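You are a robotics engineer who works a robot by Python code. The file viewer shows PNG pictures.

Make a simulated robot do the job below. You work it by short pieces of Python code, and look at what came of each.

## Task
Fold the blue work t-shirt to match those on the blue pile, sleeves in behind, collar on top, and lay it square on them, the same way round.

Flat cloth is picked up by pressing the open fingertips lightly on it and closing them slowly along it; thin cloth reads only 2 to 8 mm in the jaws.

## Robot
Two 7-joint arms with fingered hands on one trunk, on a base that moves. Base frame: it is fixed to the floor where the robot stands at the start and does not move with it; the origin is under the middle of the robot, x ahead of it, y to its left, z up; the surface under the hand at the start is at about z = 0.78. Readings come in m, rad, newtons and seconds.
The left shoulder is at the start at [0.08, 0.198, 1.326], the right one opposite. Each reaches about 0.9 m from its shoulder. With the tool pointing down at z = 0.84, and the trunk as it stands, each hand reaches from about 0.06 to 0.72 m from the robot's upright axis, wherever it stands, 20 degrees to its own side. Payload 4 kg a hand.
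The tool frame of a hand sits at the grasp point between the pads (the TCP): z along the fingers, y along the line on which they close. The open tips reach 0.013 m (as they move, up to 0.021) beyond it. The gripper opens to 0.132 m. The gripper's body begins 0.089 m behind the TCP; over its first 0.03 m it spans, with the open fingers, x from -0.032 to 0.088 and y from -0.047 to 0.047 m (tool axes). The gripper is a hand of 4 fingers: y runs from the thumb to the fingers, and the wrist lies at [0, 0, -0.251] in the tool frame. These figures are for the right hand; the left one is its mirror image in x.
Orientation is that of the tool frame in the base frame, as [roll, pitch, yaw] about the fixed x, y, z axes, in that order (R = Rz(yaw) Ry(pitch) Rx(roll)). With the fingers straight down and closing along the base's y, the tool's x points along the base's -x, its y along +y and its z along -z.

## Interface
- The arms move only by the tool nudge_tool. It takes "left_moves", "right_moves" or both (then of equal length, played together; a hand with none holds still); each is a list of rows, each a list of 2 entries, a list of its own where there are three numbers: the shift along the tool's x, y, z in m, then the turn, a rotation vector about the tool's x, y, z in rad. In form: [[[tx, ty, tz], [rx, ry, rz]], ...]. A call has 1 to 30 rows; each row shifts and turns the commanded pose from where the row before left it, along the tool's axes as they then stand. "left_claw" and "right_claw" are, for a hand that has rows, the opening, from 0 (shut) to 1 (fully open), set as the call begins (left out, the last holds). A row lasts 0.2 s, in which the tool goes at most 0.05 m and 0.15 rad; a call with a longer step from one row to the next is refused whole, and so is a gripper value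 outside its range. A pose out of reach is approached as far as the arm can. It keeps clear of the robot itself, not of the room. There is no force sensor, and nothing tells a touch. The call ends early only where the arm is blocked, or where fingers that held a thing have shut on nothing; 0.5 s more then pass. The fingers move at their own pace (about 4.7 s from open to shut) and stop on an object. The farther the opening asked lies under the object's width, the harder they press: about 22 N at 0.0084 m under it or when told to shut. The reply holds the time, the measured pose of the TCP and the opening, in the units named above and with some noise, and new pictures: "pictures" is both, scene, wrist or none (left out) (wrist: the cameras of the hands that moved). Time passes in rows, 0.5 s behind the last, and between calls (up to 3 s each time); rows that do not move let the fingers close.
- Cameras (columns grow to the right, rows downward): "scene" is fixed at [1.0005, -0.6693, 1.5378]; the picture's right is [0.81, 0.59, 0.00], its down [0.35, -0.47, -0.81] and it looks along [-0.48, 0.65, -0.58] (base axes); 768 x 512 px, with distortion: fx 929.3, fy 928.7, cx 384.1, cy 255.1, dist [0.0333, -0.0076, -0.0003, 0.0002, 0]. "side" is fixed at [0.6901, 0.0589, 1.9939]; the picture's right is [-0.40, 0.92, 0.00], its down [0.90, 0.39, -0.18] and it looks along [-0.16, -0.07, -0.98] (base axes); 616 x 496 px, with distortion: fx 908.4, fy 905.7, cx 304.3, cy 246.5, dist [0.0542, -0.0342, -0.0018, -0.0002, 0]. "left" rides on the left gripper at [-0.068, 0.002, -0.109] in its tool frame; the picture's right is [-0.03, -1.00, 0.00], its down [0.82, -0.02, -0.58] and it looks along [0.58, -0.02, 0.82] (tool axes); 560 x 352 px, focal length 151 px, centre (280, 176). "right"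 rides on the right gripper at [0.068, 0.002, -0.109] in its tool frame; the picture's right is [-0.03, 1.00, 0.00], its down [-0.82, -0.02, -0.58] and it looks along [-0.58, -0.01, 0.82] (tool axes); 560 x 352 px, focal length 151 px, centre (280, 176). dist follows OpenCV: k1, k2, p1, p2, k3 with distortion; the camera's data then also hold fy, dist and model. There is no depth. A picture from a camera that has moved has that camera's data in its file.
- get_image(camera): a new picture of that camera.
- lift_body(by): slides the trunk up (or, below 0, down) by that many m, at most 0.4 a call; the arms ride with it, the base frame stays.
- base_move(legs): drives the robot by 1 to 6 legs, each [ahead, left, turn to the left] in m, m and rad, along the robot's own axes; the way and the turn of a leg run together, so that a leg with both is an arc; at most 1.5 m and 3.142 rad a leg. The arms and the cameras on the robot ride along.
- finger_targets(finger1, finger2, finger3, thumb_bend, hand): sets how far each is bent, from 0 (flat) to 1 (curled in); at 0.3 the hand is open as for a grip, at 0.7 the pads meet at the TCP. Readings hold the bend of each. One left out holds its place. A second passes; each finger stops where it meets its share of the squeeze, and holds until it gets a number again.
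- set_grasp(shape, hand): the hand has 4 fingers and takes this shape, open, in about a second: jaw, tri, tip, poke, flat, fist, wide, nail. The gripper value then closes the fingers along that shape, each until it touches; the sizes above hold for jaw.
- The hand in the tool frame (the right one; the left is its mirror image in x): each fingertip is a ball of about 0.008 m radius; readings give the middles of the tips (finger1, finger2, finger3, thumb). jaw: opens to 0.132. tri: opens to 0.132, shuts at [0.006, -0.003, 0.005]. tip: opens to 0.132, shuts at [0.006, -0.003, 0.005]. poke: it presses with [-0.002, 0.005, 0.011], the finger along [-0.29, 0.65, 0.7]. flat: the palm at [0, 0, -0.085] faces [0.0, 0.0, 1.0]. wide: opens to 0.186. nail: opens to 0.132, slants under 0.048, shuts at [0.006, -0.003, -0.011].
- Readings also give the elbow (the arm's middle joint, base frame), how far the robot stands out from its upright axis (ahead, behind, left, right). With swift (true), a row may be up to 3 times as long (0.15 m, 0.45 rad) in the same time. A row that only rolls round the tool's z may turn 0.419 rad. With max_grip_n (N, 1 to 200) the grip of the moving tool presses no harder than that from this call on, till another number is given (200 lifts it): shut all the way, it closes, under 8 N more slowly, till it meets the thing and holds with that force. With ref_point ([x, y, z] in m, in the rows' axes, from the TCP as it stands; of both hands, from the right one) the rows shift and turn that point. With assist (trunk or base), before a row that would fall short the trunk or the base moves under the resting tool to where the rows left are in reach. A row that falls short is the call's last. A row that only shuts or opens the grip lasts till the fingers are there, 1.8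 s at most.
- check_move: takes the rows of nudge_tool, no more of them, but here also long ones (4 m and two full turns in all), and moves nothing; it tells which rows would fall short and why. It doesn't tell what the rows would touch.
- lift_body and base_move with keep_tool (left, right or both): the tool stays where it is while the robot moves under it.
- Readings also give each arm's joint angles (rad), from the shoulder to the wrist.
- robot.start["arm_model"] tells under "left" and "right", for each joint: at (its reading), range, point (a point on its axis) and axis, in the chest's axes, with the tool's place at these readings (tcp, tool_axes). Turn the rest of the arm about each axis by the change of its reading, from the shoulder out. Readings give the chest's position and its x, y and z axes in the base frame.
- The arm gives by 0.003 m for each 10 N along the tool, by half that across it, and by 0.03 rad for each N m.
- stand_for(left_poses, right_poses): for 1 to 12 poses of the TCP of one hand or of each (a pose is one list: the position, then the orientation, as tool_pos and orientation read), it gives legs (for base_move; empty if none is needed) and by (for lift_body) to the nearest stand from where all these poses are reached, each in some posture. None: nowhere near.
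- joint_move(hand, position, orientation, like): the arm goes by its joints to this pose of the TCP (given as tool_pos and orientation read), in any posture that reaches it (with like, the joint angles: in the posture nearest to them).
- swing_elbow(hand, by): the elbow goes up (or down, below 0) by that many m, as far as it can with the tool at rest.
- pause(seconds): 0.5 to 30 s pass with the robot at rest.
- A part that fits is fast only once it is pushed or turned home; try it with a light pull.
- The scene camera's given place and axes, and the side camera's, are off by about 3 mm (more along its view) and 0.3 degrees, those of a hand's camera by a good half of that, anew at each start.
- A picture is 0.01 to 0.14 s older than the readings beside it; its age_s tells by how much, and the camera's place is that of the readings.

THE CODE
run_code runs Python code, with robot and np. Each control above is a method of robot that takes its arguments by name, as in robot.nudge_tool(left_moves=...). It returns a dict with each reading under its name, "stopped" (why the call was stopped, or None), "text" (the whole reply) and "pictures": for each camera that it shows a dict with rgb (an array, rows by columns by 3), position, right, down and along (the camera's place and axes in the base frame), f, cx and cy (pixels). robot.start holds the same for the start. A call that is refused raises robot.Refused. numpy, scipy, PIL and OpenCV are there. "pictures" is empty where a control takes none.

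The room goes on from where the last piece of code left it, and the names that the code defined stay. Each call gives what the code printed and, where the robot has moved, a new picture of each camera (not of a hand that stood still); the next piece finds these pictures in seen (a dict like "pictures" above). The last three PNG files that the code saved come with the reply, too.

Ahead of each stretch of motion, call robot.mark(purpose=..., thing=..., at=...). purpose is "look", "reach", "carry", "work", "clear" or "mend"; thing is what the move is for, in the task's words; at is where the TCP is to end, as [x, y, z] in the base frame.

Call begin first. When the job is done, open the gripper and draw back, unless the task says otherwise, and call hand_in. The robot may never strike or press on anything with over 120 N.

Request:
begin()

```text
The code runs in /workdir/runs/start0.
clock: 0.0
left_tool_pos: [0.3579, 0.1526, 0.9797]
left_orientation: [-3.14, 0.004, 3.141]
left_width: 0.1319
left_shape: jaw
left_bend: [0.3, 0.3, 0.3, 0.3]
left_fingertips: [[-0.0181, 0.074, 0.0043], [0.0186, 0.0741, 0.0054], [0.0183, -0.0734, 0.005], [-0.018, -0.0741, 0.0051]]
left_joint angles: [-0.159, -0.993, 1.66, 1.375, 1.925, 2.777, -2.628]
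left_elbow: [0.072, 0.199, 1.125]
right_tool_pos: [0.367, -0.1254, 0.9786]
right_orientation: [-3.142, -0.002, -3.14]
right_width: 0.1319
right_shape: jaw
right_bend: [0.3, 0.3, 0.3, 0.3]
right_fingertips: [[0.018, 0.0738, 0.005], [-0.0182, 0.074, 0.0047], [-0.0174, -0.0731, 0.0047], [0.0174, -0.0745, 0.0044]]
right_joint angles: [-0.246, -0.895, 1.63, 1.318, 1.874, 2.833, 0.548]
right_elbow: [0.088, -0.196, 1.121]
trunk travel left (down, up): [-0.736, 0.104]
robot x, y, heading: [-0.0014, -0.0017, 0.002]
stands out: [0.45, 0.28, 0.28, 0.3]
chest position: [0.0011, 0.0001, 1.3263]
chest axes: [[1.0, 0.0, -0.0008], [0.0, 1.0, 0.0], [0.0008, 0.0, 1.0]]
at 0 s; pictures: scene, right, left, side
```

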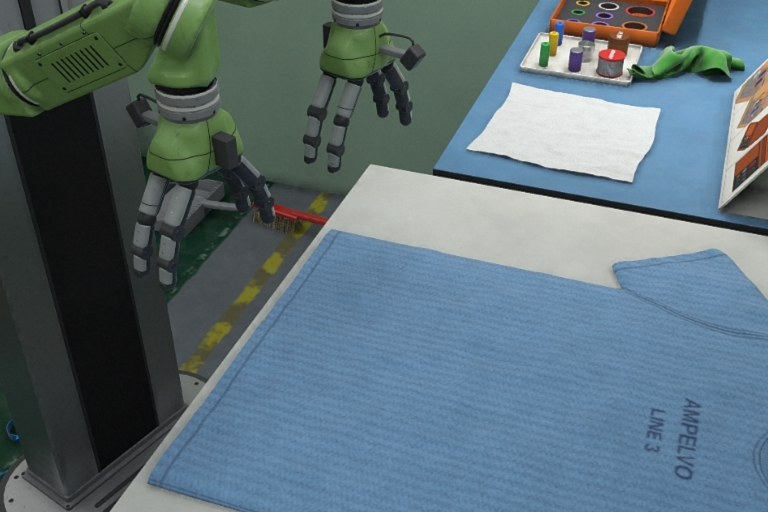

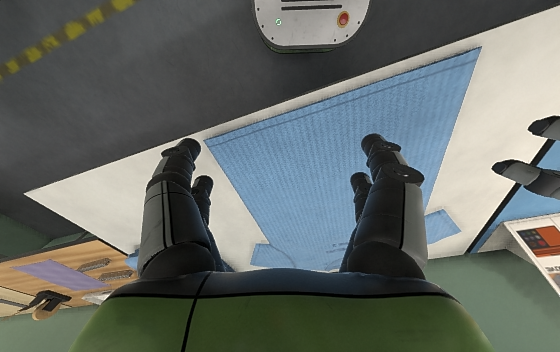

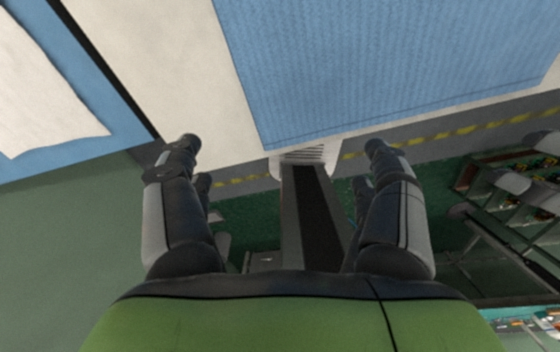

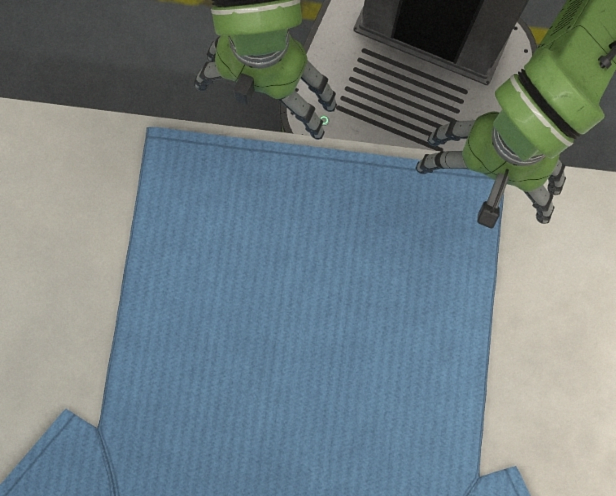

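```python
import numpy as np, cv2, os
from PIL import Image
print(os.getcwd())
S=robot.start
print(S.keys())
for k,p in S['pictures'].items():
    print(k,{a:(b if a!='rgb' else b.shape) for a,b in p.items()})
print(S['arm_model'])
def save(img,name,scale=1):
    im=Image.fromarray(img)
    if scale!=1: im=im.resize((int(im.width*scale),int(im.height*scale)),Image.LANCZOS)
    im.save(name)
save(S['pictures']['right']['rgb'],'r0.png',2.5)
save(S['pictures']['left']['rgb'],'l0.png',2.5)
save(S['pictures']['scene']['rgb'],'s0.png',2)
```

```text
/workdir/runs/start0
dict_keys(['stopped', 'text', 'clock', 'left_tool_pos', 'left_orientation', 'left_width', 'left_shape', 'left_bend', 'left_fingertips', 'left_joint angles', 'left_elbow', 'right_tool_pos', 'right_orientation', 'right_width', 'right_shape', 'right_bend', 'right_fingertips', 'right_joint angles', 'right_elbow', 'trunk travel left (down, up)', 'robot x, y, heading', 'stands out', 'chest position', 'chest axes', 'pictures', 'arm_model'])
scene {'position': array([ 1.0005, -0.6693,  1.5378]), 'right': array([0.8068, 0.5908, 0.    ]), 'down': array([ 0.3452, -0.4714, -0.8116]), 'along': array([-0.4794,  0.6548, -0.5843]), 'f': 929.3, 'cx': 384.1, 'cy': 255.1, 'fy': 928.7, 'dist': array([ 0.0333, -0.0076, -0.0003,  0.0002,  0.    ]), 'model': 'radial', 'age_s': 0.027, 'rgb': (512, 768, 3)}
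right {'position': array([ 0.299 , -0.1233,  1.0887]), 'right': array([2.350e-02, 9.997e-01, 1.000e-04]), 'down': array([ 0.8175, -0.0193,  0.5756]), 'along': array([ 0.5755, -0.0135, -0.8177]), 'f': 150.6, 'cx': 280.0, 'cy': 176.0, 'age_s': 0.034, 'rgb': (352, 560, 3)}
left {'position': array([0.4252, 0.1538, 1.0877]), 'right': array([ 0.0261, -0.9997,  0.0028]), 'down': array([-0.8176, -0.0198,  0.5755]), 'along': array([-0.5753, -0.0173, -0.8178]), 'f': 150.6, 'cx': 280.0, 'cy': 176.0, 'age_s': 0.036, 'rgb': (352, 560, 3)}
side {'position': array([0.6901, 0.0589, 1.9939]), 'right': array([-0.3964,  0.9181,  0.    ]), 'down': array([ 0.9036,  0.3902, -0.1769]), 'along': array([-0.1624, -0.0701, -0.9842]), 'f': 908.4, 'cx': 304.3, 'cy': 246.5, 'fy': 905.7, 'dist': array([ 0.0542, -0.0342, -0.0018, -0.0002,  0.    ]), 'model': 'radial', 'age_s': 0.045, 'rgb': (496, 616, 3)}
{'left': {'at': [-0.15952, -0.99362, 1.65998, 1.37567, 1.92545, 2.77699, -2.62812], 'range': [[-1.8675, 1.8675], [-1.15192, 2.16421], [-0.45379, 1.65806], [0.03491, 2.56563], [-2.86234, 2.86234], [-2.86234, 2.86234], [-3.00197, 3.00197]], 'point': [[0.0788, 0.1975, 0.1003], [0.0789, 0.1975, 0.0002], [-0.06, 0.2198, -0.0916], [0.0706, 0.1988, -0.2012], [0.1726, 0.1824, -0.1889], [0.355, 0.1531, -0.0945], [0.3554, 0.1529, -0.1645]], 'axis': [[-0.0008, 0.0, 1.0], [-0.1588, -0.9873, -0.0002], [-0.1588, -0.9873, -0.0002], [-0.1588, -0.9873, -0.0002], [-0.8793, 0.1415, -0.4548], [-0.7567, 0.4262, 0.4958], [-0.0047, 0.002, 1.0]], 'slides': [False, False, False, False, False, False, False], 'tcp': [0.3562, 0.1526, -0.3458], 'tool_axes': [[-1.0, -0.0003, -0.0047], [-0.0003, 1.0, -0.002], [0.0047, -0.002, -1.0]]}, 'right': {'at': [-0.24592, -0.89553, 1.63031, 1.31737, 1.87431, 2.8318, 0.54786], 'range': [[-1.8675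, 1.8675], [-1.15192, 2.16421], [-0.45379, 1.65806], [0.03491, 2.56563], [-2.86234, 2.86234], [-2.86234, 2.86234], [-3.00197, 3.00197]], 'point': [[0.0788, -0.1976, 0.1002], [0.0789, -0.1976, 0.0002], [-0.0482, -0.2295, -0.1049], [0.0871, -0.1956, -0.2052], [0.1872, -0.1704, -0.1919], [0.3654, -0.1257, -0.0956], [0.3654, -0.1256, -0.1656]], 'axis': [[0.0008, 0.0, -1.0], [0.2434, -0.9699, 0.0002], [0.2434, -0.9699, 0.0002], [0.2434, -0.9699, 0.0002], [0.8592, 0.2157, 0.4638], [0.7385, 0.4522, -0.5001], [-0.0003, 0.0007, -1.0]], 'slides': [False, False, False, False, False, False, False], 'tcp': [0.3654, -0.1255, -0.347], 'tool_axes': [[-1.0, -0.001, 0.0003], [-0.001, 1.0, 0.0007], [-0.0003, 0.0007, -1.0]]}}
at 0 s; pictures: r0.png, l0.png, s0.png
```

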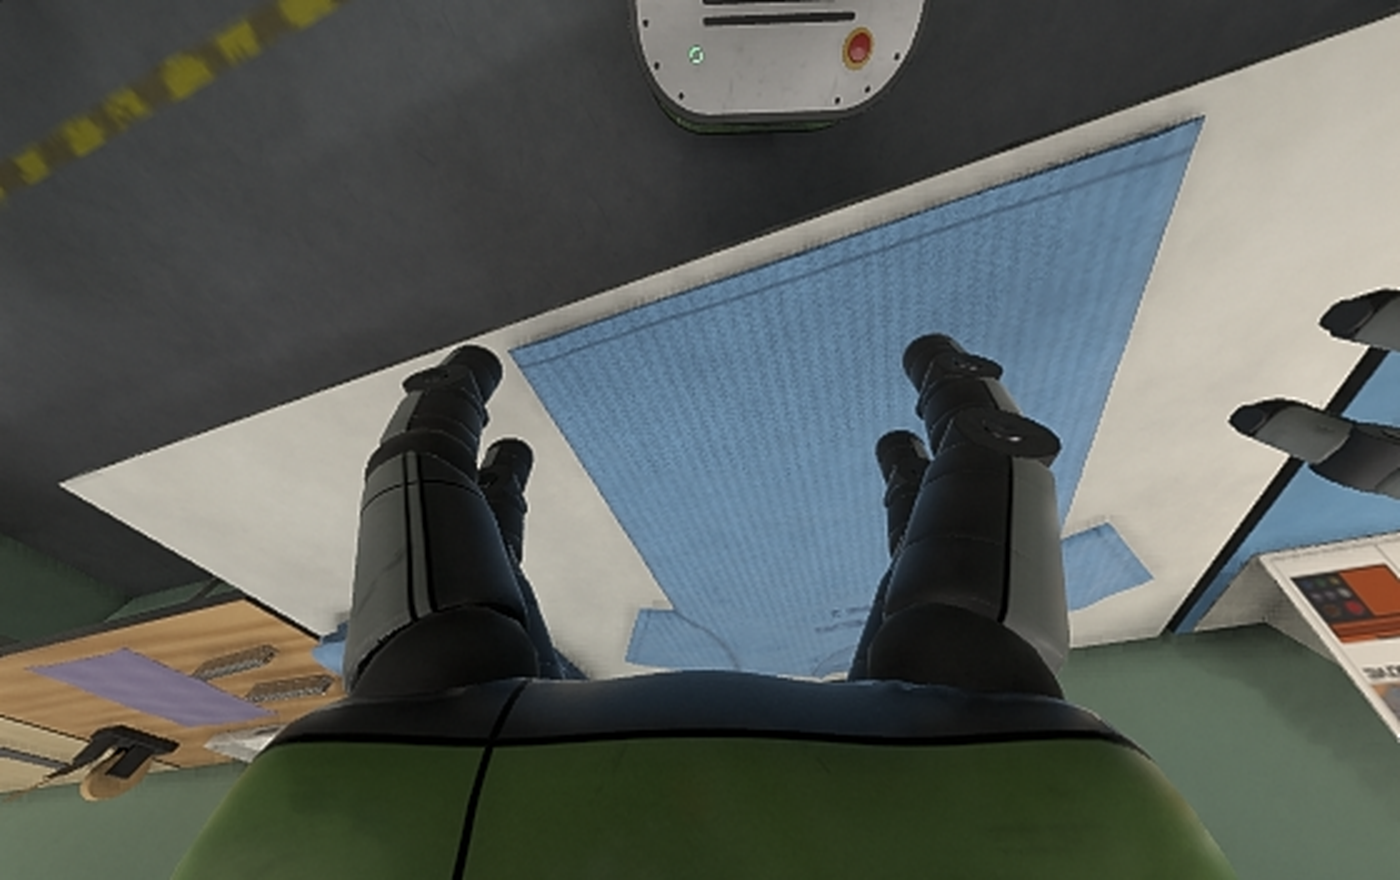

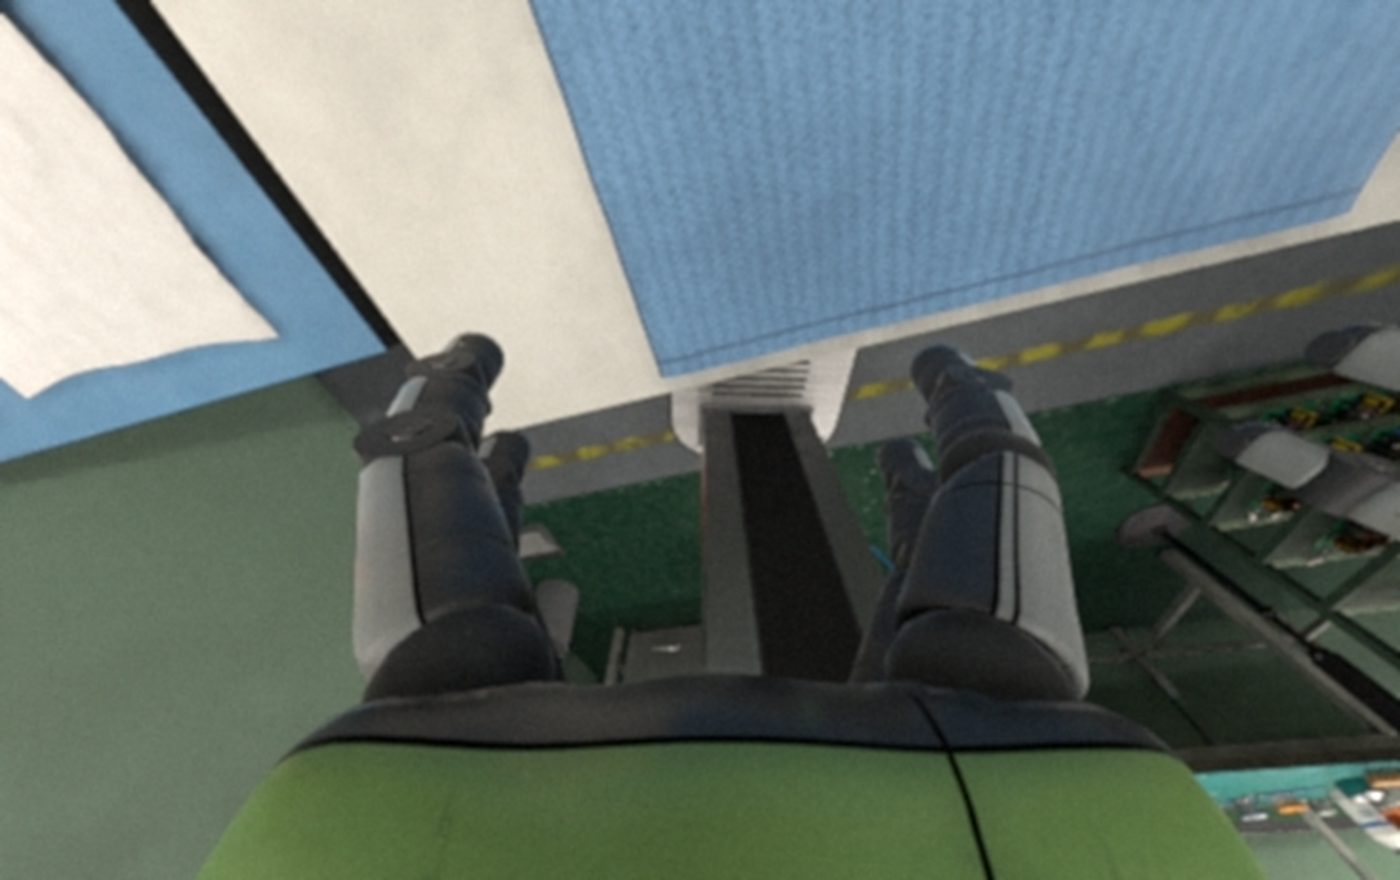

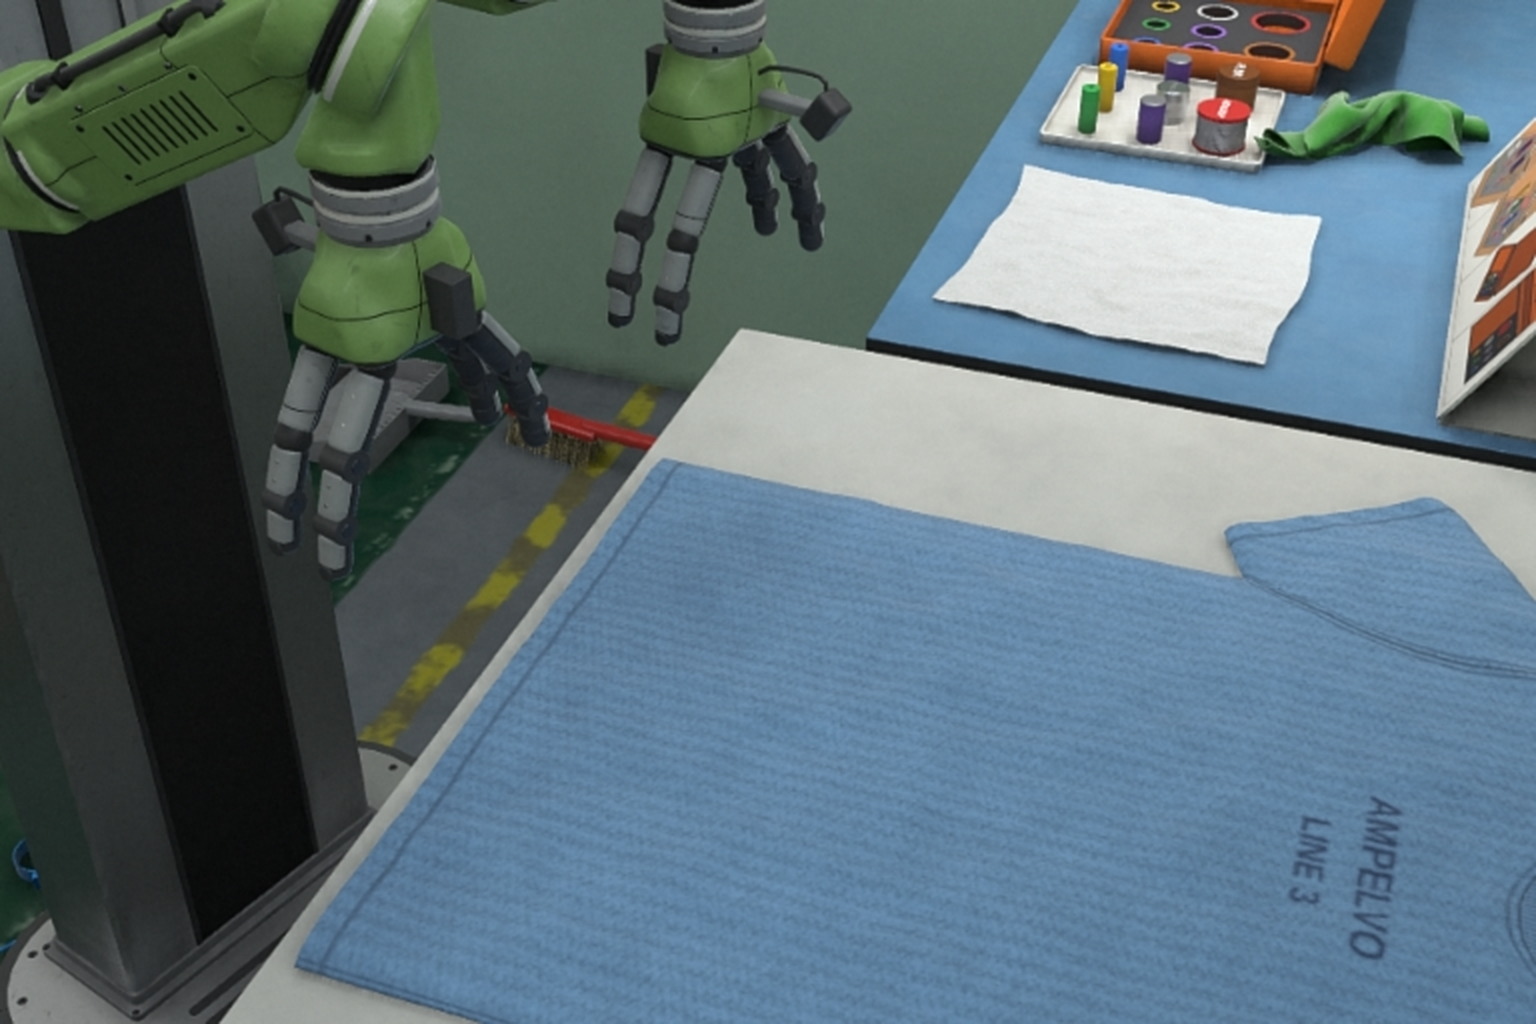

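```python
from scipy.spatial.transform import Rotation as Rot
def proj(p,P):
    P=np.asarray(P,float); d=P-p['position']
    z=d@p['along']; x=(d@p['right'])/z; y=(d@p['down'])/z
    if 'dist' in p:
        k1,k2,p1,p2,k3=p['dist']; r2=x*x+y*y; g=1+k1*r2+k2*r2**2+k3*r2**3
        x,y=x*g+2*p1*x*y+p2*(r2+2*x*x), y*g+p1*(r2+2*y*y)+2*p2*x*y
        bad=(r2>0.6)|(z<=0)
    else: bad=z<=0.01
    u=p['f']*x+p['cx']; v=p.get('fy',p['f'])*y+p['cy']
    u=np.where(bad,-1e4,u); v=np.where(bad,-1e4,v)
    return np.stack([u,v],-1)
def ray(p,u,v):
    K=np.array([[p['f'],0,p['cx']],[0,p.get('fy',p['f']),p['cy']],[0,0,1]])
    xy=cv2.undistortPoints(np.array([[[u,v]]],float),K,np.array(p.get('dist',np.zeros(5)),float))[0,0]
    d=xy[0]*p['right']+xy[1]*p['down']+p['along']
    return d/np.linalg.norm(d)
def hit(p,u,v,z=0.78):
    d=ray(p,u,v); return p['position']+d*(z-p['position'][2])/d[2]
def tri(obs):
    A=np.zeros((3,3));b=np.zeros(3)
    for p,u,v in obs:
        d=ray(p,u,v);M=np.eye(3)-np.outer(d,d);A+=M;b+=M@p['position']
    X=np.linalg.solve(A,b)
    return X,[np.round(proj(p,X)-[u,v],1) for p,u,v in obs]
def ortho(p,z=0.78,xr=(0.1,1.5),yr=(-1.1,0.9),res=0.002):
    xs=np.arange(xr[1],xr[0],-res); ys=np.arange(yr[1],yr[0],-res)
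    X,Y=np.meshgrid(xs,ys,indexing='ij')
    uv=proj(p,np.stack([X,Y,np.full_like(X,z)],-1)).astype(np.float32)
    im=cv2.remap(p['rgb'],uv[...,0],uv[...,1],cv2.INTER_CUBIC)
    return im
def grid(im,xr,yr,res,step=0.1):
    im=im.copy()
    for x in np.arange(np.ceil(xr[0]/step)*step,xr[1],step):
        r=int(round((xr[1]-x)/res)); cv2.line(im,(0,r),(im.shape[1],r),(255,255,0),1); cv2.putText(im,'%.2f'%x,(2,r-2),0,0.4,(255,0,0),1)
    for y in np.arange(np.ceil(yr[0]/step)*step,yr[1],step):
        c=int(round((yr[1]-y)/res)); cv2.line(im,(c,0),(c,im.shape[0]),(255,255,0),1); cv2.putText(im,'%.2f'%y,(c+2,12),0,0.4,(255,0,0),1)
    return im
P0=S['pictures']
xr=(0.1,1.5);yr=(-1.2,0.9)
ims=[ortho(P0[k],0.78,xr,yr) for k in ['right','scene','side']]
save(grid(ims[0],xr,yr,0.002),'o_r.png')
m=ims[1].copy(); mk=ims[2].sum(-1)>0; m[mk]=ims[2][mk]
save(grid(m,xr,yr,0.002),'o_s.png')
print(tri([(P0['scene'],148,483),(P0['side'],147,127),(P0['right'],204,140)]))
print(tri([(P0['scene'],331,229.5),(P0['right'],482,46.5),(P0['left'],265,151)]))
print(tri([(P0['scene'],621,288),(P0['side'],480,474)]))
print(tri([(P0['scene'],613,264),(P0['side'],516,466)]))
```

```text
(array([ 0.41995586, -0.29232612,  0.77841731]), [array([-0.4,  1.3]), array([2.1, 0.1]), array([-0.9,  0.6])])
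(array([0.27861811, 0.18406614, 0.7840978 ]), [array([-1. , -1.9]), array([-3.9,  1.7]), array([-0.8, -0.2])])
(array([0.67675452, 0.30007053, 0.78356291]), [array([-1.1, -0.1]), array([0.1, 1.3])])
(array([0.64821294, 0.33750978, 0.7882314 ]), [array([-0.4, -0. ]), array([0.1, 0.6])])
at 0 s; pictures: o_r.png, o_s.png
```

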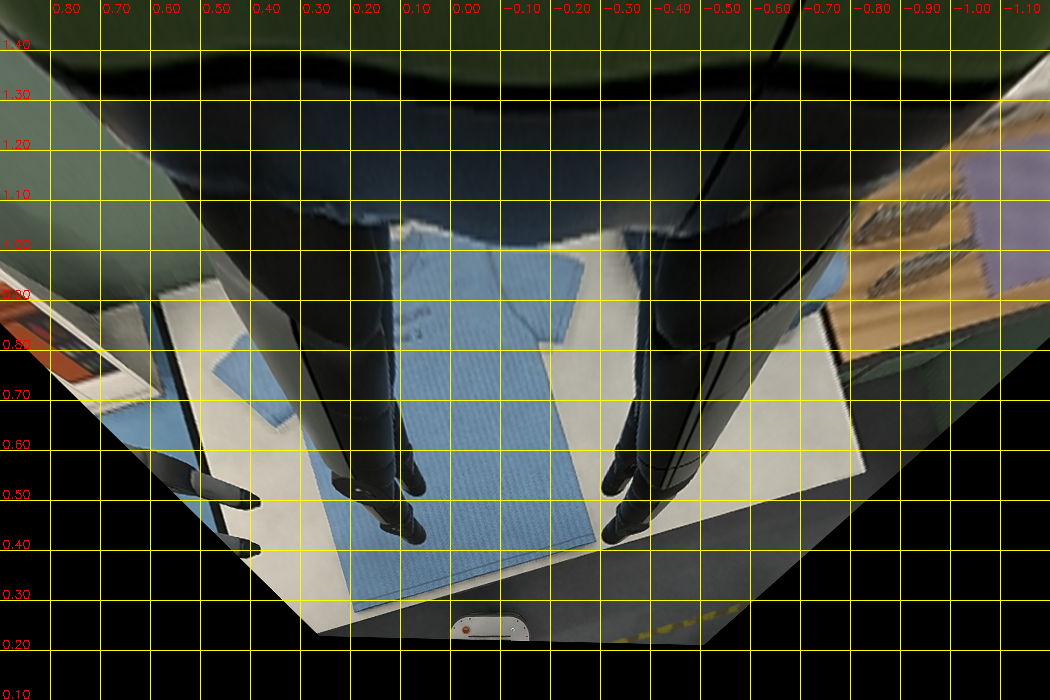

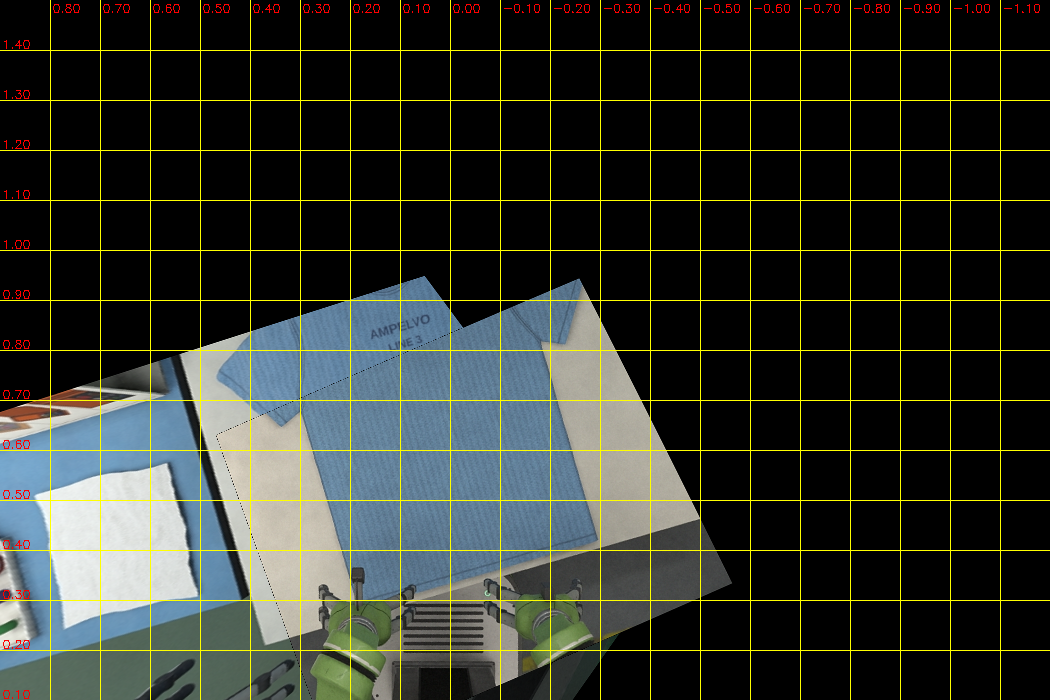

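```python
from scipy.spatial.transform import Slerp
last=dict(S)
def Rof(o): return Rot.from_euler('xyz',o).as_matrix()
def pose(h,r=None):
    r=r or last
    return np.array(r[h+'_tool_pos'],float),Rof(r[h+'_orientation'])
RD=np.diag([-1.,1,-1])
def Rz(a): return Rot.from_euler('z',a,degrees=True).as_matrix()
def Ry(a): return Rot.from_euler('y',a,degrees=True).as_matrix()
def Rx(a): return Rot.from_euler('x',a,degrees=True).as_matrix()
def rows_from(p0,R0,poses):
    rows=[];p,R=p0,R0
    for q,Q in poses:
        rows.append([[float(a) for a in R.T@(np.asarray(q)-p)],[float(a) for a in Rot.from_matrix(R.T@Q).as_rotvec()]])
        p,R=np.asarray(q,float),Q
    return rows
def line(p0,R0,p1,R1,n,ease=True):
    s=np.arange(1,n+1)/n
    if ease: s=0.5*s+0.5*(3*s*s-2*s**3)
    sl=Slerp([0,1],Rot.from_matrix([R0,R1]))
    return [(p0+(np.asarray(p1)-p0)*t,sl(min(t,1)).as_matrix()) for t in s]
p,R=pose('right')
R1=Rz(-8)@Ry(-25)@RD
print(R1[:,2])
rows=rows_from(p,R,line(p,R,[0.68,-0.40,1.10],R1,12))
c=robot.check_move(right_moves=rows)
print(c)
# column and base outline
for uv in [(357,27),(492,86),(285,110),(528,45)]:
    print([np.round(hit(P0['side'],*uv,z),3) for z in (0.1,0.2,0.3)])
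for uv in [(190,425),(68,510),(24,470)]:
    print([np.round(hit(P0['scene'],*uv,z),3) for z in (0.1,0.2,0.3)])
print(tri([(P0['side'],324,121),(P0['right'],278.5,21.5)]))
```

```text
[ 0.41850537 -0.05881709 -0.90630779]
{'stopped': None, 'text': 'every row is in reach\nright fingertips at the last pose, as now bent (base frame): [[0.675, -0.325, 1.089], [0.707, -0.33, 1.104], [0.687, -0.476, 1.104], [0.655, -0.472, 1.088]]', 'every row is in reach': '', 'right fingertips at the last pose, as now bent (base frame)': [[0.675, -0.325, 1.089], [0.707, -0.33, 1.104], [0.687, -0.476, 1.104], [0.655, -0.472, 1.088]], 'pictures': {}}
[array([-0.121, -0.165,  0.1  ]), array([-0.078, -0.153,  0.2  ]), array([-0.036, -0.141,  0.3  ])]
[array([-0.111,  0.158,  0.1  ]), array([-0.069,  0.153,  0.2  ]), array([-0.027,  0.148,  0.3  ])]
[array([ 0.117, -0.234,  0.1  ]), array([ 0.147, -0.219,  0.2  ]), array([ 0.177, -0.203,  0.3  ])]
[array([-0.23 ,  0.196,  0.1  ]), array([-0.181,  0.189,  0.2  ]), array([-0.133,  0.182,  0.3  ])]
[array([-0.147,  0.205,  0.1  ]), array([-0.067,  0.145,  0.2  ]), array([0.013, 0.084, 0.3  ])]
[array([-0.174, -0.087,  0.1  ]), array([-0.092, -0.128,  0.2  ]), array([-0.01 , -0.168,  0.3  ])]
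[array([-0.325, -0.075,  0.1  ]), array([-0.233, -0.116,  0.2  ]), array([-0.141, -0.158,  0.3  ])]
(array([ 0.14080573, -0.12940993,  0.22429184]), [array([ 2.4, -0.8]), array([-0.9,  1.2])])
at 0 s; pictures: scene, side
```

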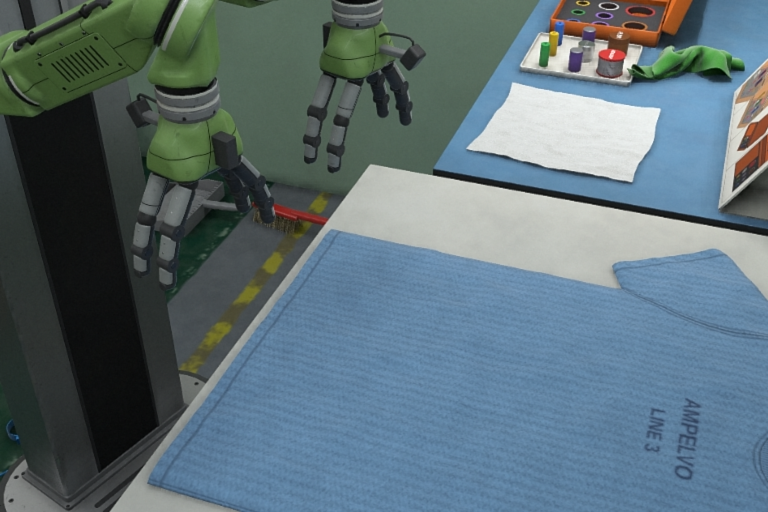

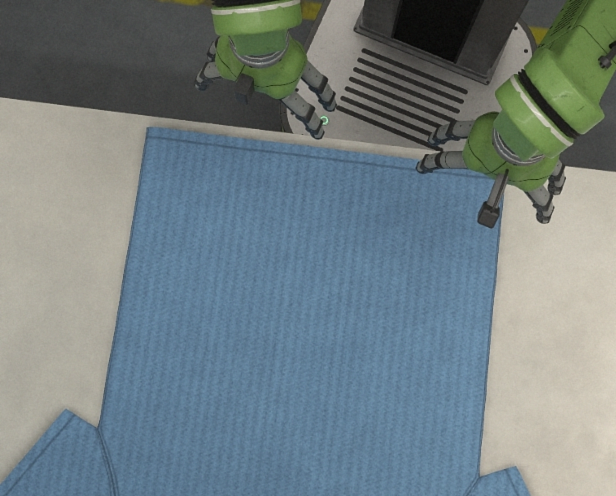

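```python
robot.mark(purpose="look",thing="blue pile and the t-shirt's collar",at=[0.68,-0.40,1.10])
last=robot.nudge_tool(right_moves=rows,pictures="wrist")
print(last['text'])
L1=last['pictures']['right']
save(L1['rgb'],'r1.png',2.5)
save(grid(ortho(L1,0.78,(0.4,1.5),(-1.1,0.5),0.0013),(0.4,1.5),(-1.1,0.5),0.0013),'o_r1.png')
```

```text
clock: 3.5
left_tool_pos: [0.3582, 0.152, 0.9796]
left_orientation: [-3.14, 0.002, 3.141]
left_width: 0.1319
left_shape: jaw
left_bend: [0.3, 0.3, 0.3, 0.3]
left_fingertips: [[-0.0181, 0.074, 0.0043], [0.0186, 0.0741, 0.0054], [0.0183, -0.0734, 0.005], [-0.018, -0.0741, 0.0051]]
left_joint angles: [-0.159, -1.0, 1.665, 1.381, 1.916, 2.787, -2.637]
left_elbow: [0.071, 0.199, 1.124]
right_tool_pos: [0.6795, -0.3998, 1.1005]
right_orientation: [3.136, 0.436, 3.0]
right_width: 0.1319
right_shape: jaw
right_bend: [0.3, 0.3, 0.3, 0.3]
right_fingertips: [[0.018, 0.0738, 0.005], [-0.0182, 0.074, 0.0047], [-0.0174, -0.0731, 0.0047], [0.0174, -0.0745, 0.0044]]
right_joint angles: [0.365, 0.52, 0.867, 0.792, 2.475, 2.183, 0.621]
right_elbow: [0.318, -0.288, 1.185]
right joints allow a turn about the tool's z of: [2.443, -3.665]
trunk travel left (down, up): [-0.736, 0.104]
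robot x, y, heading: [-0.0014, -0.0017, 0.002]
stands out: [0.72, 0.28, 0.28, 0.49]
chest position: [0.0028, -0.0009, 1.325]
chest axes: [[1.0, 0.0, -0.0021], [0.0, 1.0, 0.0007], [0.0021, -0.0007, 1.0]]
at 4 s; pictures: scene, right, side, r1.png, o_r1.png
```

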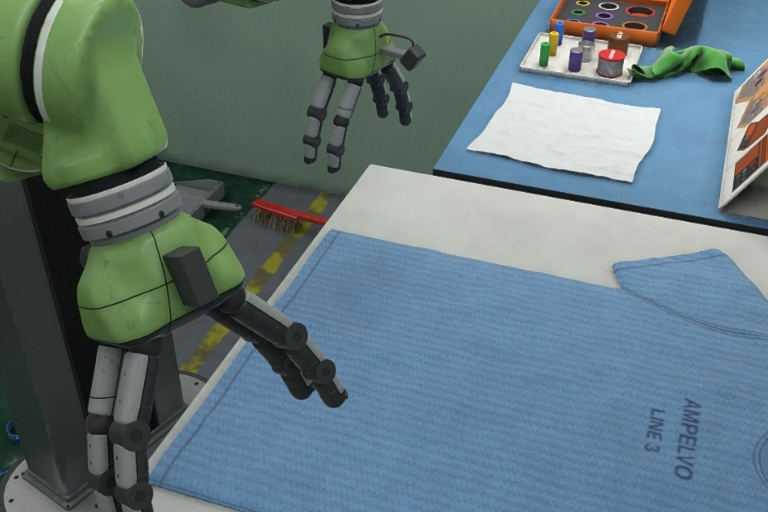

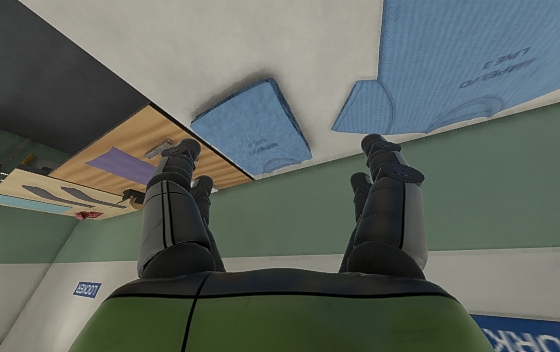

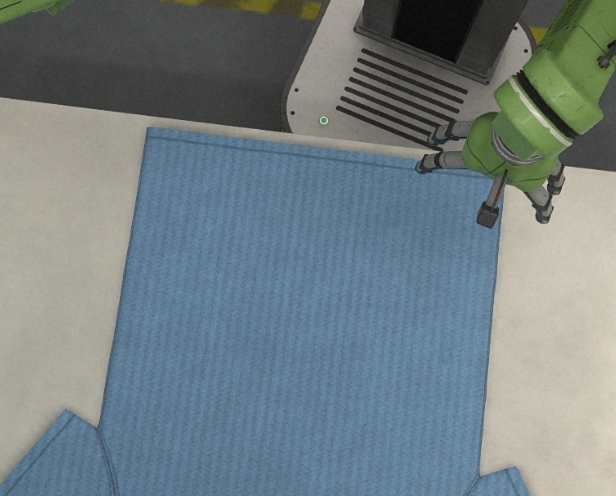

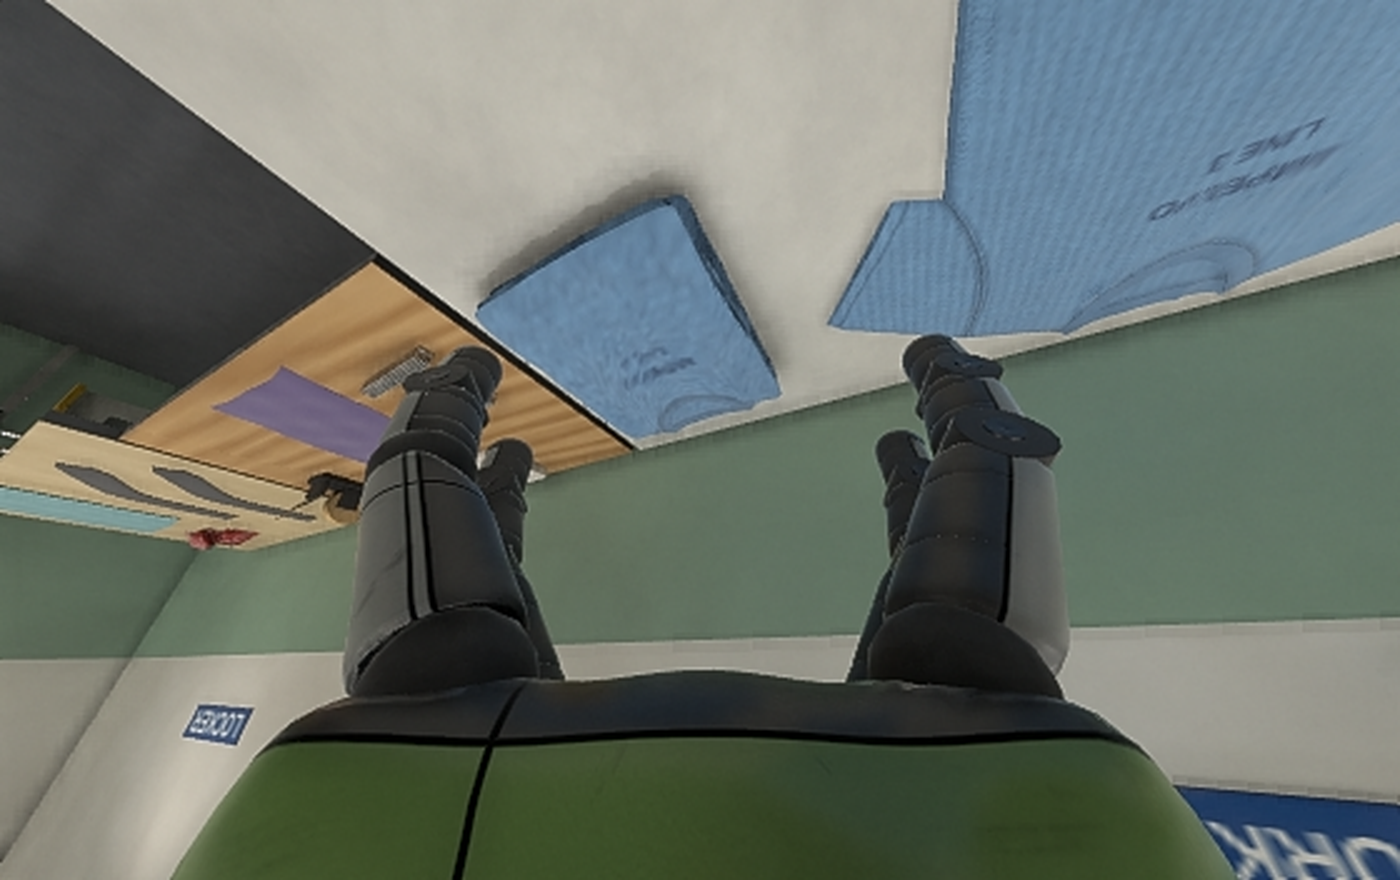

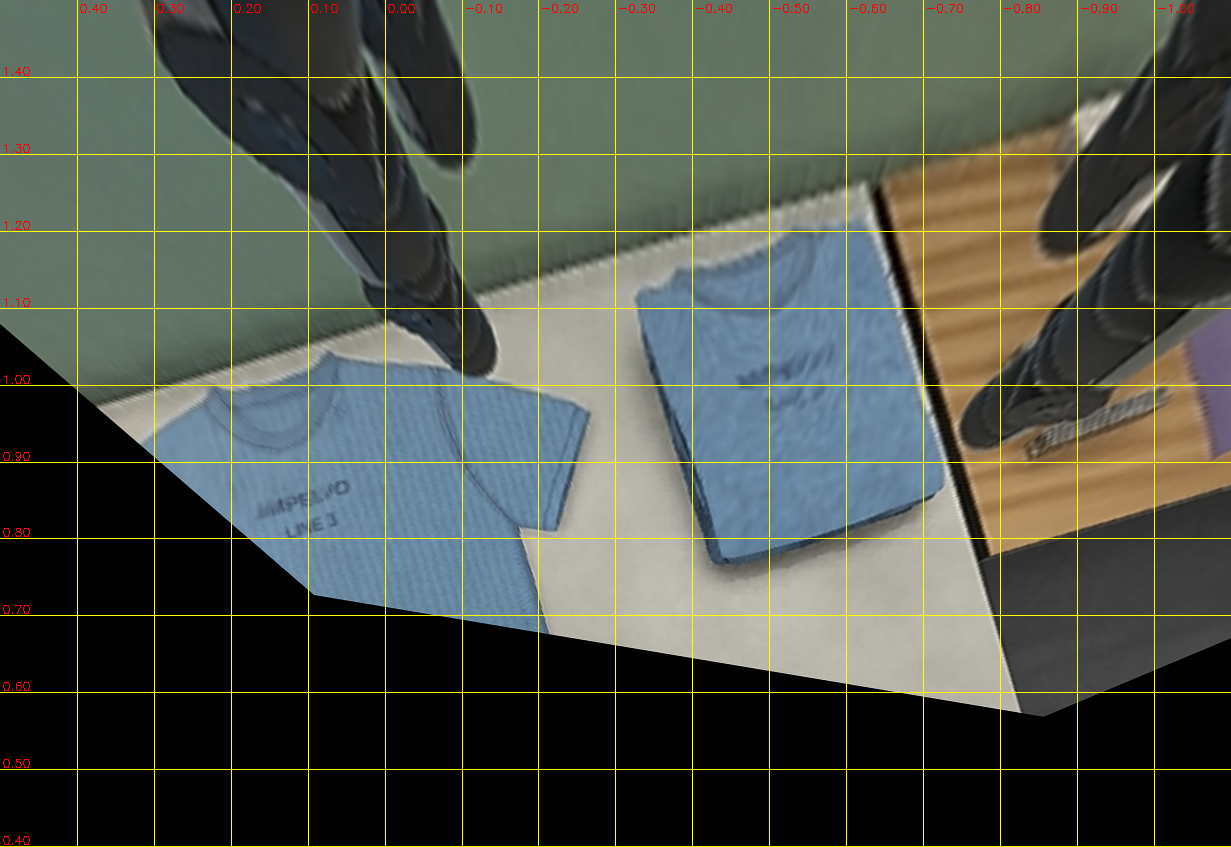

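```python
def avg(cam,n=6):
    ps=[robot.get_image(camera=cam) for _ in range(n)]
    ps=[q['pictures'][cam] if 'pictures' in q else q for q in ps]
    p=dict(ps[-1]); p['rgb']=np.mean([q['rgb'] for q in ps],0).round().astype(np.uint8)
    for k in ['position','right','down','along']: p[k]=np.mean([q[k] for q in ps],0)
    return p
L1=avg('right'); SD0=avg('side',3)
def crop(p,box,s,name):
    im=Image.fromarray(p['rgb'] if isinstance(p,dict) else p).crop(box); im=im.resize((im.width*s,im.height*s),Image.BICUBIC); im.save(name)
crop(L1,(170,60,350,190),8,'c1.png')
a=hit(SD0,147,127.5,0.782); b=hit(P0['scene'],331,229.5,0.782); a2=hit(P0['scene'],148,483,0.782)
print(a,a2,b,np.degrees(np.arctan2(*(b-a2)[[0,1]])))
for uv in [(100,428),(480,474),(67,408),(516,466),(503,182),(0,97),(616,171)]: print(uv,hit(SD0,*uv,0.782))
crop(P0['scene'],(120,420,280,512),8,'c2.png')
print(last['clock'])
```

```text
[ 0.42243411 -0.29377893  0.782     ] [ 0.42190669 -0.29274254  0.782     ] [0.28091105 0.18348282 0.782     ] -16.49239765926206
(100, 428) [ 0.81716787 -0.17621874  0.782     ]
(480, 474) [0.67530437 0.29981623 0.782     ]
(67, 408) [ 0.81090712 -0.22688746  0.782     ]
(516, 466) [0.6473711  0.33869749 0.782     ]
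(503, 182) [0.2997898  0.18671266 0.782     ]
(0, 97) [ 0.46373011 -0.49824602  0.782     ]
(616, 171) [0.22484814 0.32230295 0.782     ]
3.5
at 4 s; pictures: c1.png, c2.png
```

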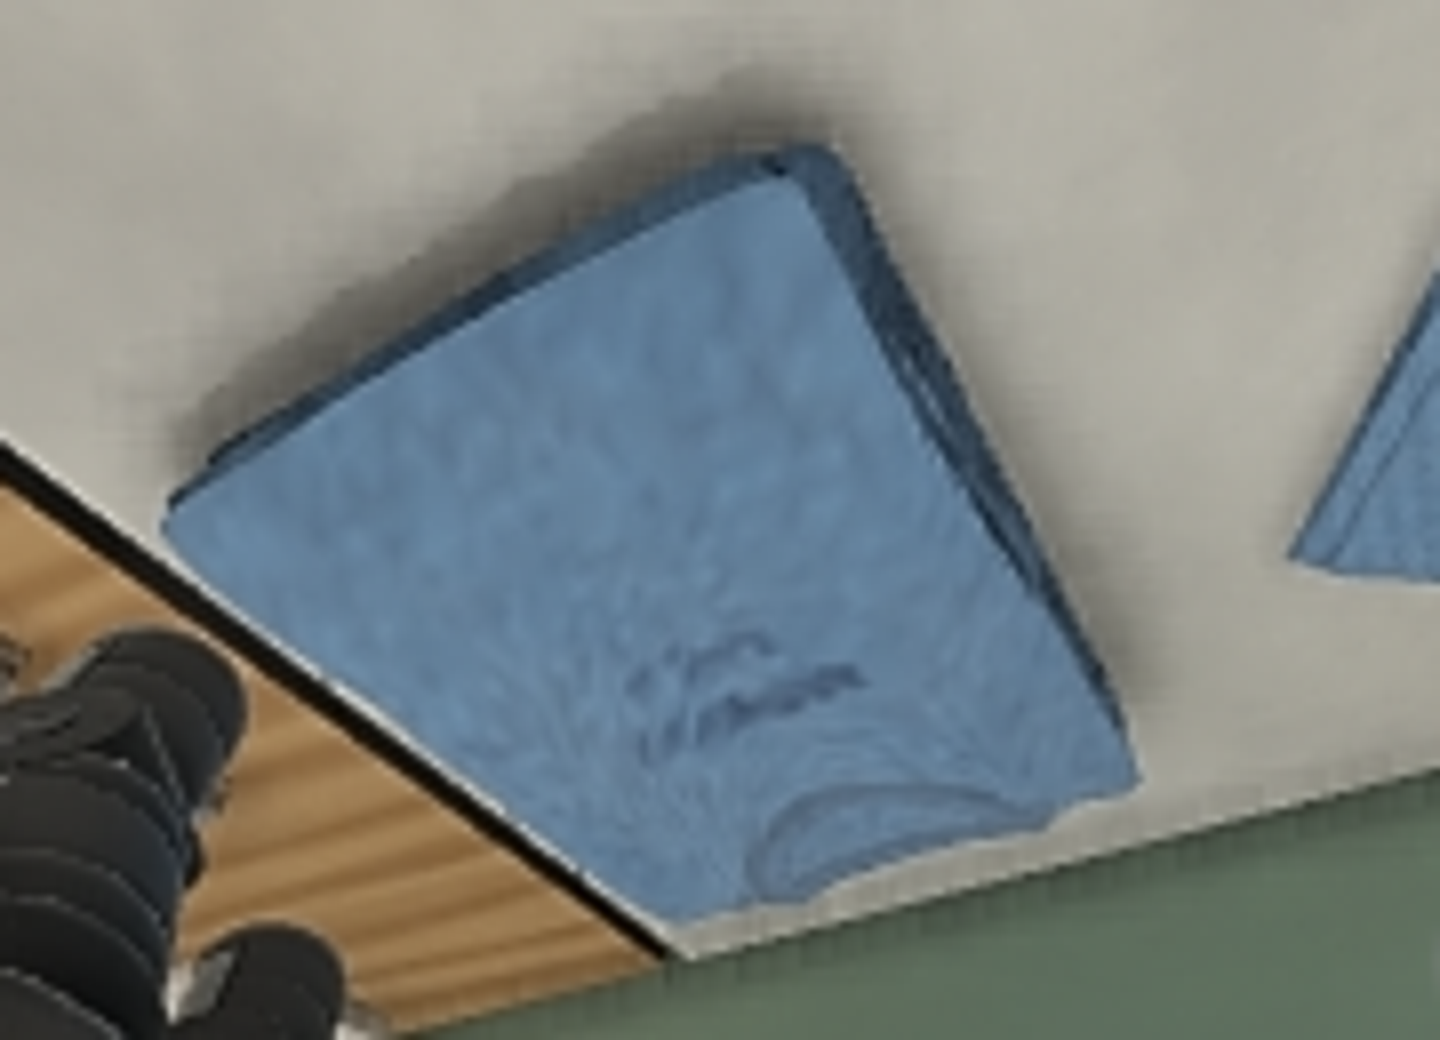

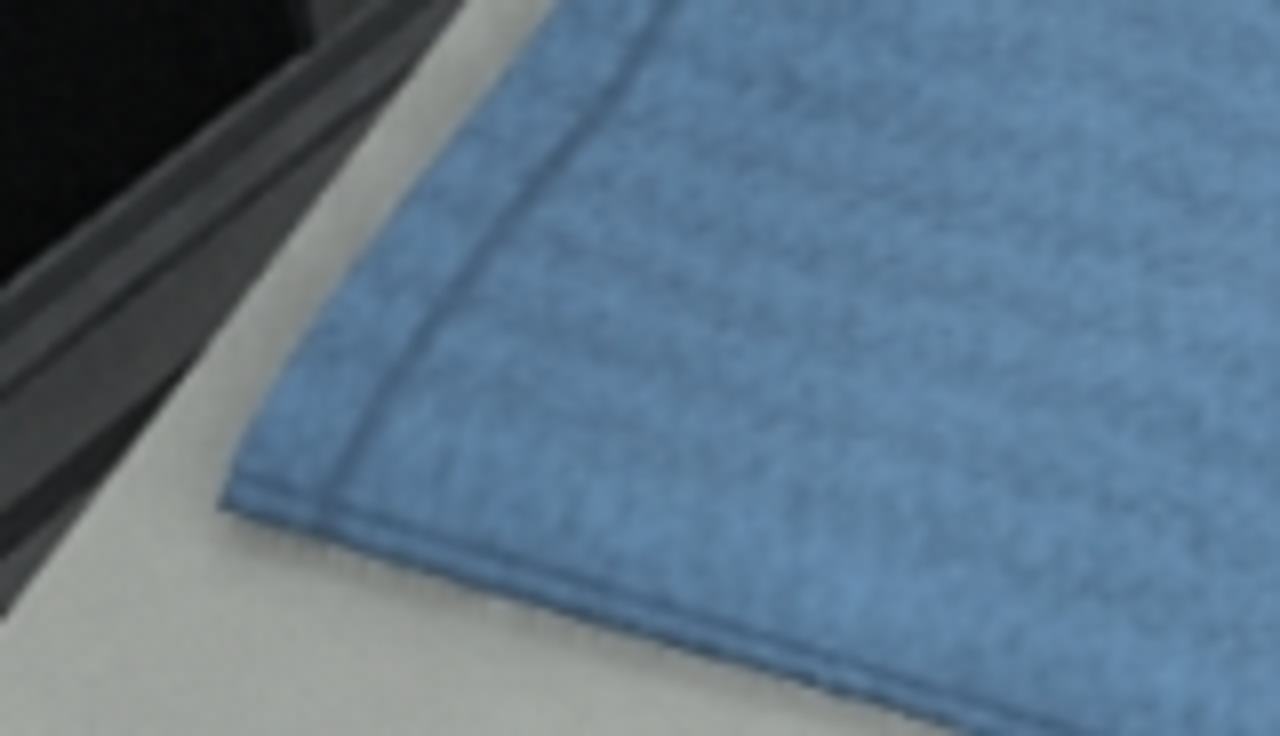

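```python
TH=16.4
O=np.array([0.3512,-0.0549,0.0]); RT=Rz(TH)
def W(u,v,z): return O+RT@np.array([u,v,z])
def T(P): return (np.asarray(P)-O)@RT
def orthoT(p,z=0.782,ur=(-0.1,0.85),vr=(-0.9,0.5),res=0.001):
    us=np.arange(ur[1],ur[0],-res); vs=np.arange(vr[1],vr[0],-res)
    U,V=np.meshgrid(us,vs,indexing='ij')
    Pw=np.stack([U,V,np.full_like(U,z)],-1)@RT.T+O
    uv=proj(p,Pw).astype(np.float32)
    return cv2.remap(p['rgb'],uv[...,0],uv[...,1],cv2.INTER_CUBIC)
ur=(-0.1,0.85);vr=(-0.9,0.55)
m=orthoT(L1,0.782,ur,vr)
for q in (P0['scene'],SD0):
    i=orthoT(q,0.782,ur,vr); mk=cv2.erode((i.sum(-1)>0).astype(np.uint8),np.ones((5,5)))>0; m[mk]=i[mk]
save(grid(m,ur,vr,0.001),'m.png')
def c1(x,y): return (170+(x+0.5)/8-0.5,60+(y+0.5)/8-0.5)
for z in (0.782,0.80,0.81,0.82,0.83):
    print(z)
    for n,xy in dict(nl=(795,178),nr=(162,525),fl=(1140,778),fr=(672,925),neckl=(1048,826),neckr=(765,905),nlb=(828,146)).items():
        print('  ',n,np.round(T(hit(L1,*c1(*xy),z)),3))
for uv in [(100,428),(480,474),(67,408),(516,466),(0,97),(616,171)]: print(uv,np.round(T(hit(SD0,*uv,0.782)),3))
```

```text
0.782
   nl [ 0.299 -0.487  0.782]
   nr [ 0.304 -0.784  0.782]
   fl [ 0.649 -0.474  0.782]
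   fr [ 0.666 -0.785  0.782]
   neckl [ 0.67  -0.532  0.782]
   neckr [ 0.672 -0.719  0.782]
   nlb [ 0.295 -0.474  0.782]
0.8
   nl [ 0.29  -0.482  0.8  ]
   nr [ 0.295 -0.765  0.8  ]
   fl [ 0.625 -0.469  0.8  ]
   fr [ 0.641 -0.766  0.8  ]
   neckl [ 0.645 -0.525  0.8  ]
   neckr [ 0.647 -0.703  0.8  ]
   nlb [ 0.287 -0.469  0.8  ]
0.81
   nl [ 0.286 -0.479  0.81 ]
   nr [ 0.291 -0.754  0.81 ]
   fl [ 0.611 -0.467  0.81 ]
   fr [ 0.627 -0.755  0.81 ]
   neckl [ 0.63  -0.521  0.81 ]
   neckr [ 0.632 -0.694  0.81 ]
   nlb [ 0.282 -0.467  0.81 ]
0.82
   nl [ 0.281 -0.477  0.82 ]
   nr [ 0.286 -0.744  0.82 ]
   fl [ 0.598 -0.464  0.82 ]
   fr [ 0.613 -0.745  0.82 ]
   neckl [ 0.616 -0.517  0.82 ]
   neckr [ 0.618 -0.686  0.82 ]
   nlb [ 0.278 -0.464  0.82 ]
0.83
   nl [ 0.277 -0.474  0.83 ]
   nr [ 0.281 -0.734  0.83 ]
   fl [ 0.584 -0.462  0.83 ]
   fr [ 0.599 -0.734  0.83 ]
   neckl [ 0.602 -0.513  0.83 ]
   neckr [ 0.604 -0.677  0.83 ]
   nlb [ 0.273 -0.462  0.83 ]
(100, 428) [ 0.413 -0.248  0.782]
(480, 474) [0.411 0.249 0.782]
(67, 408) [ 0.392 -0.295  0.782]
(516, 466) [0.395 0.294 0.782]
(0, 97) [-0.017 -0.457  0.782]
(616, 171) [-0.015  0.398  0.782]
at 4 s; pictures: m.png
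```

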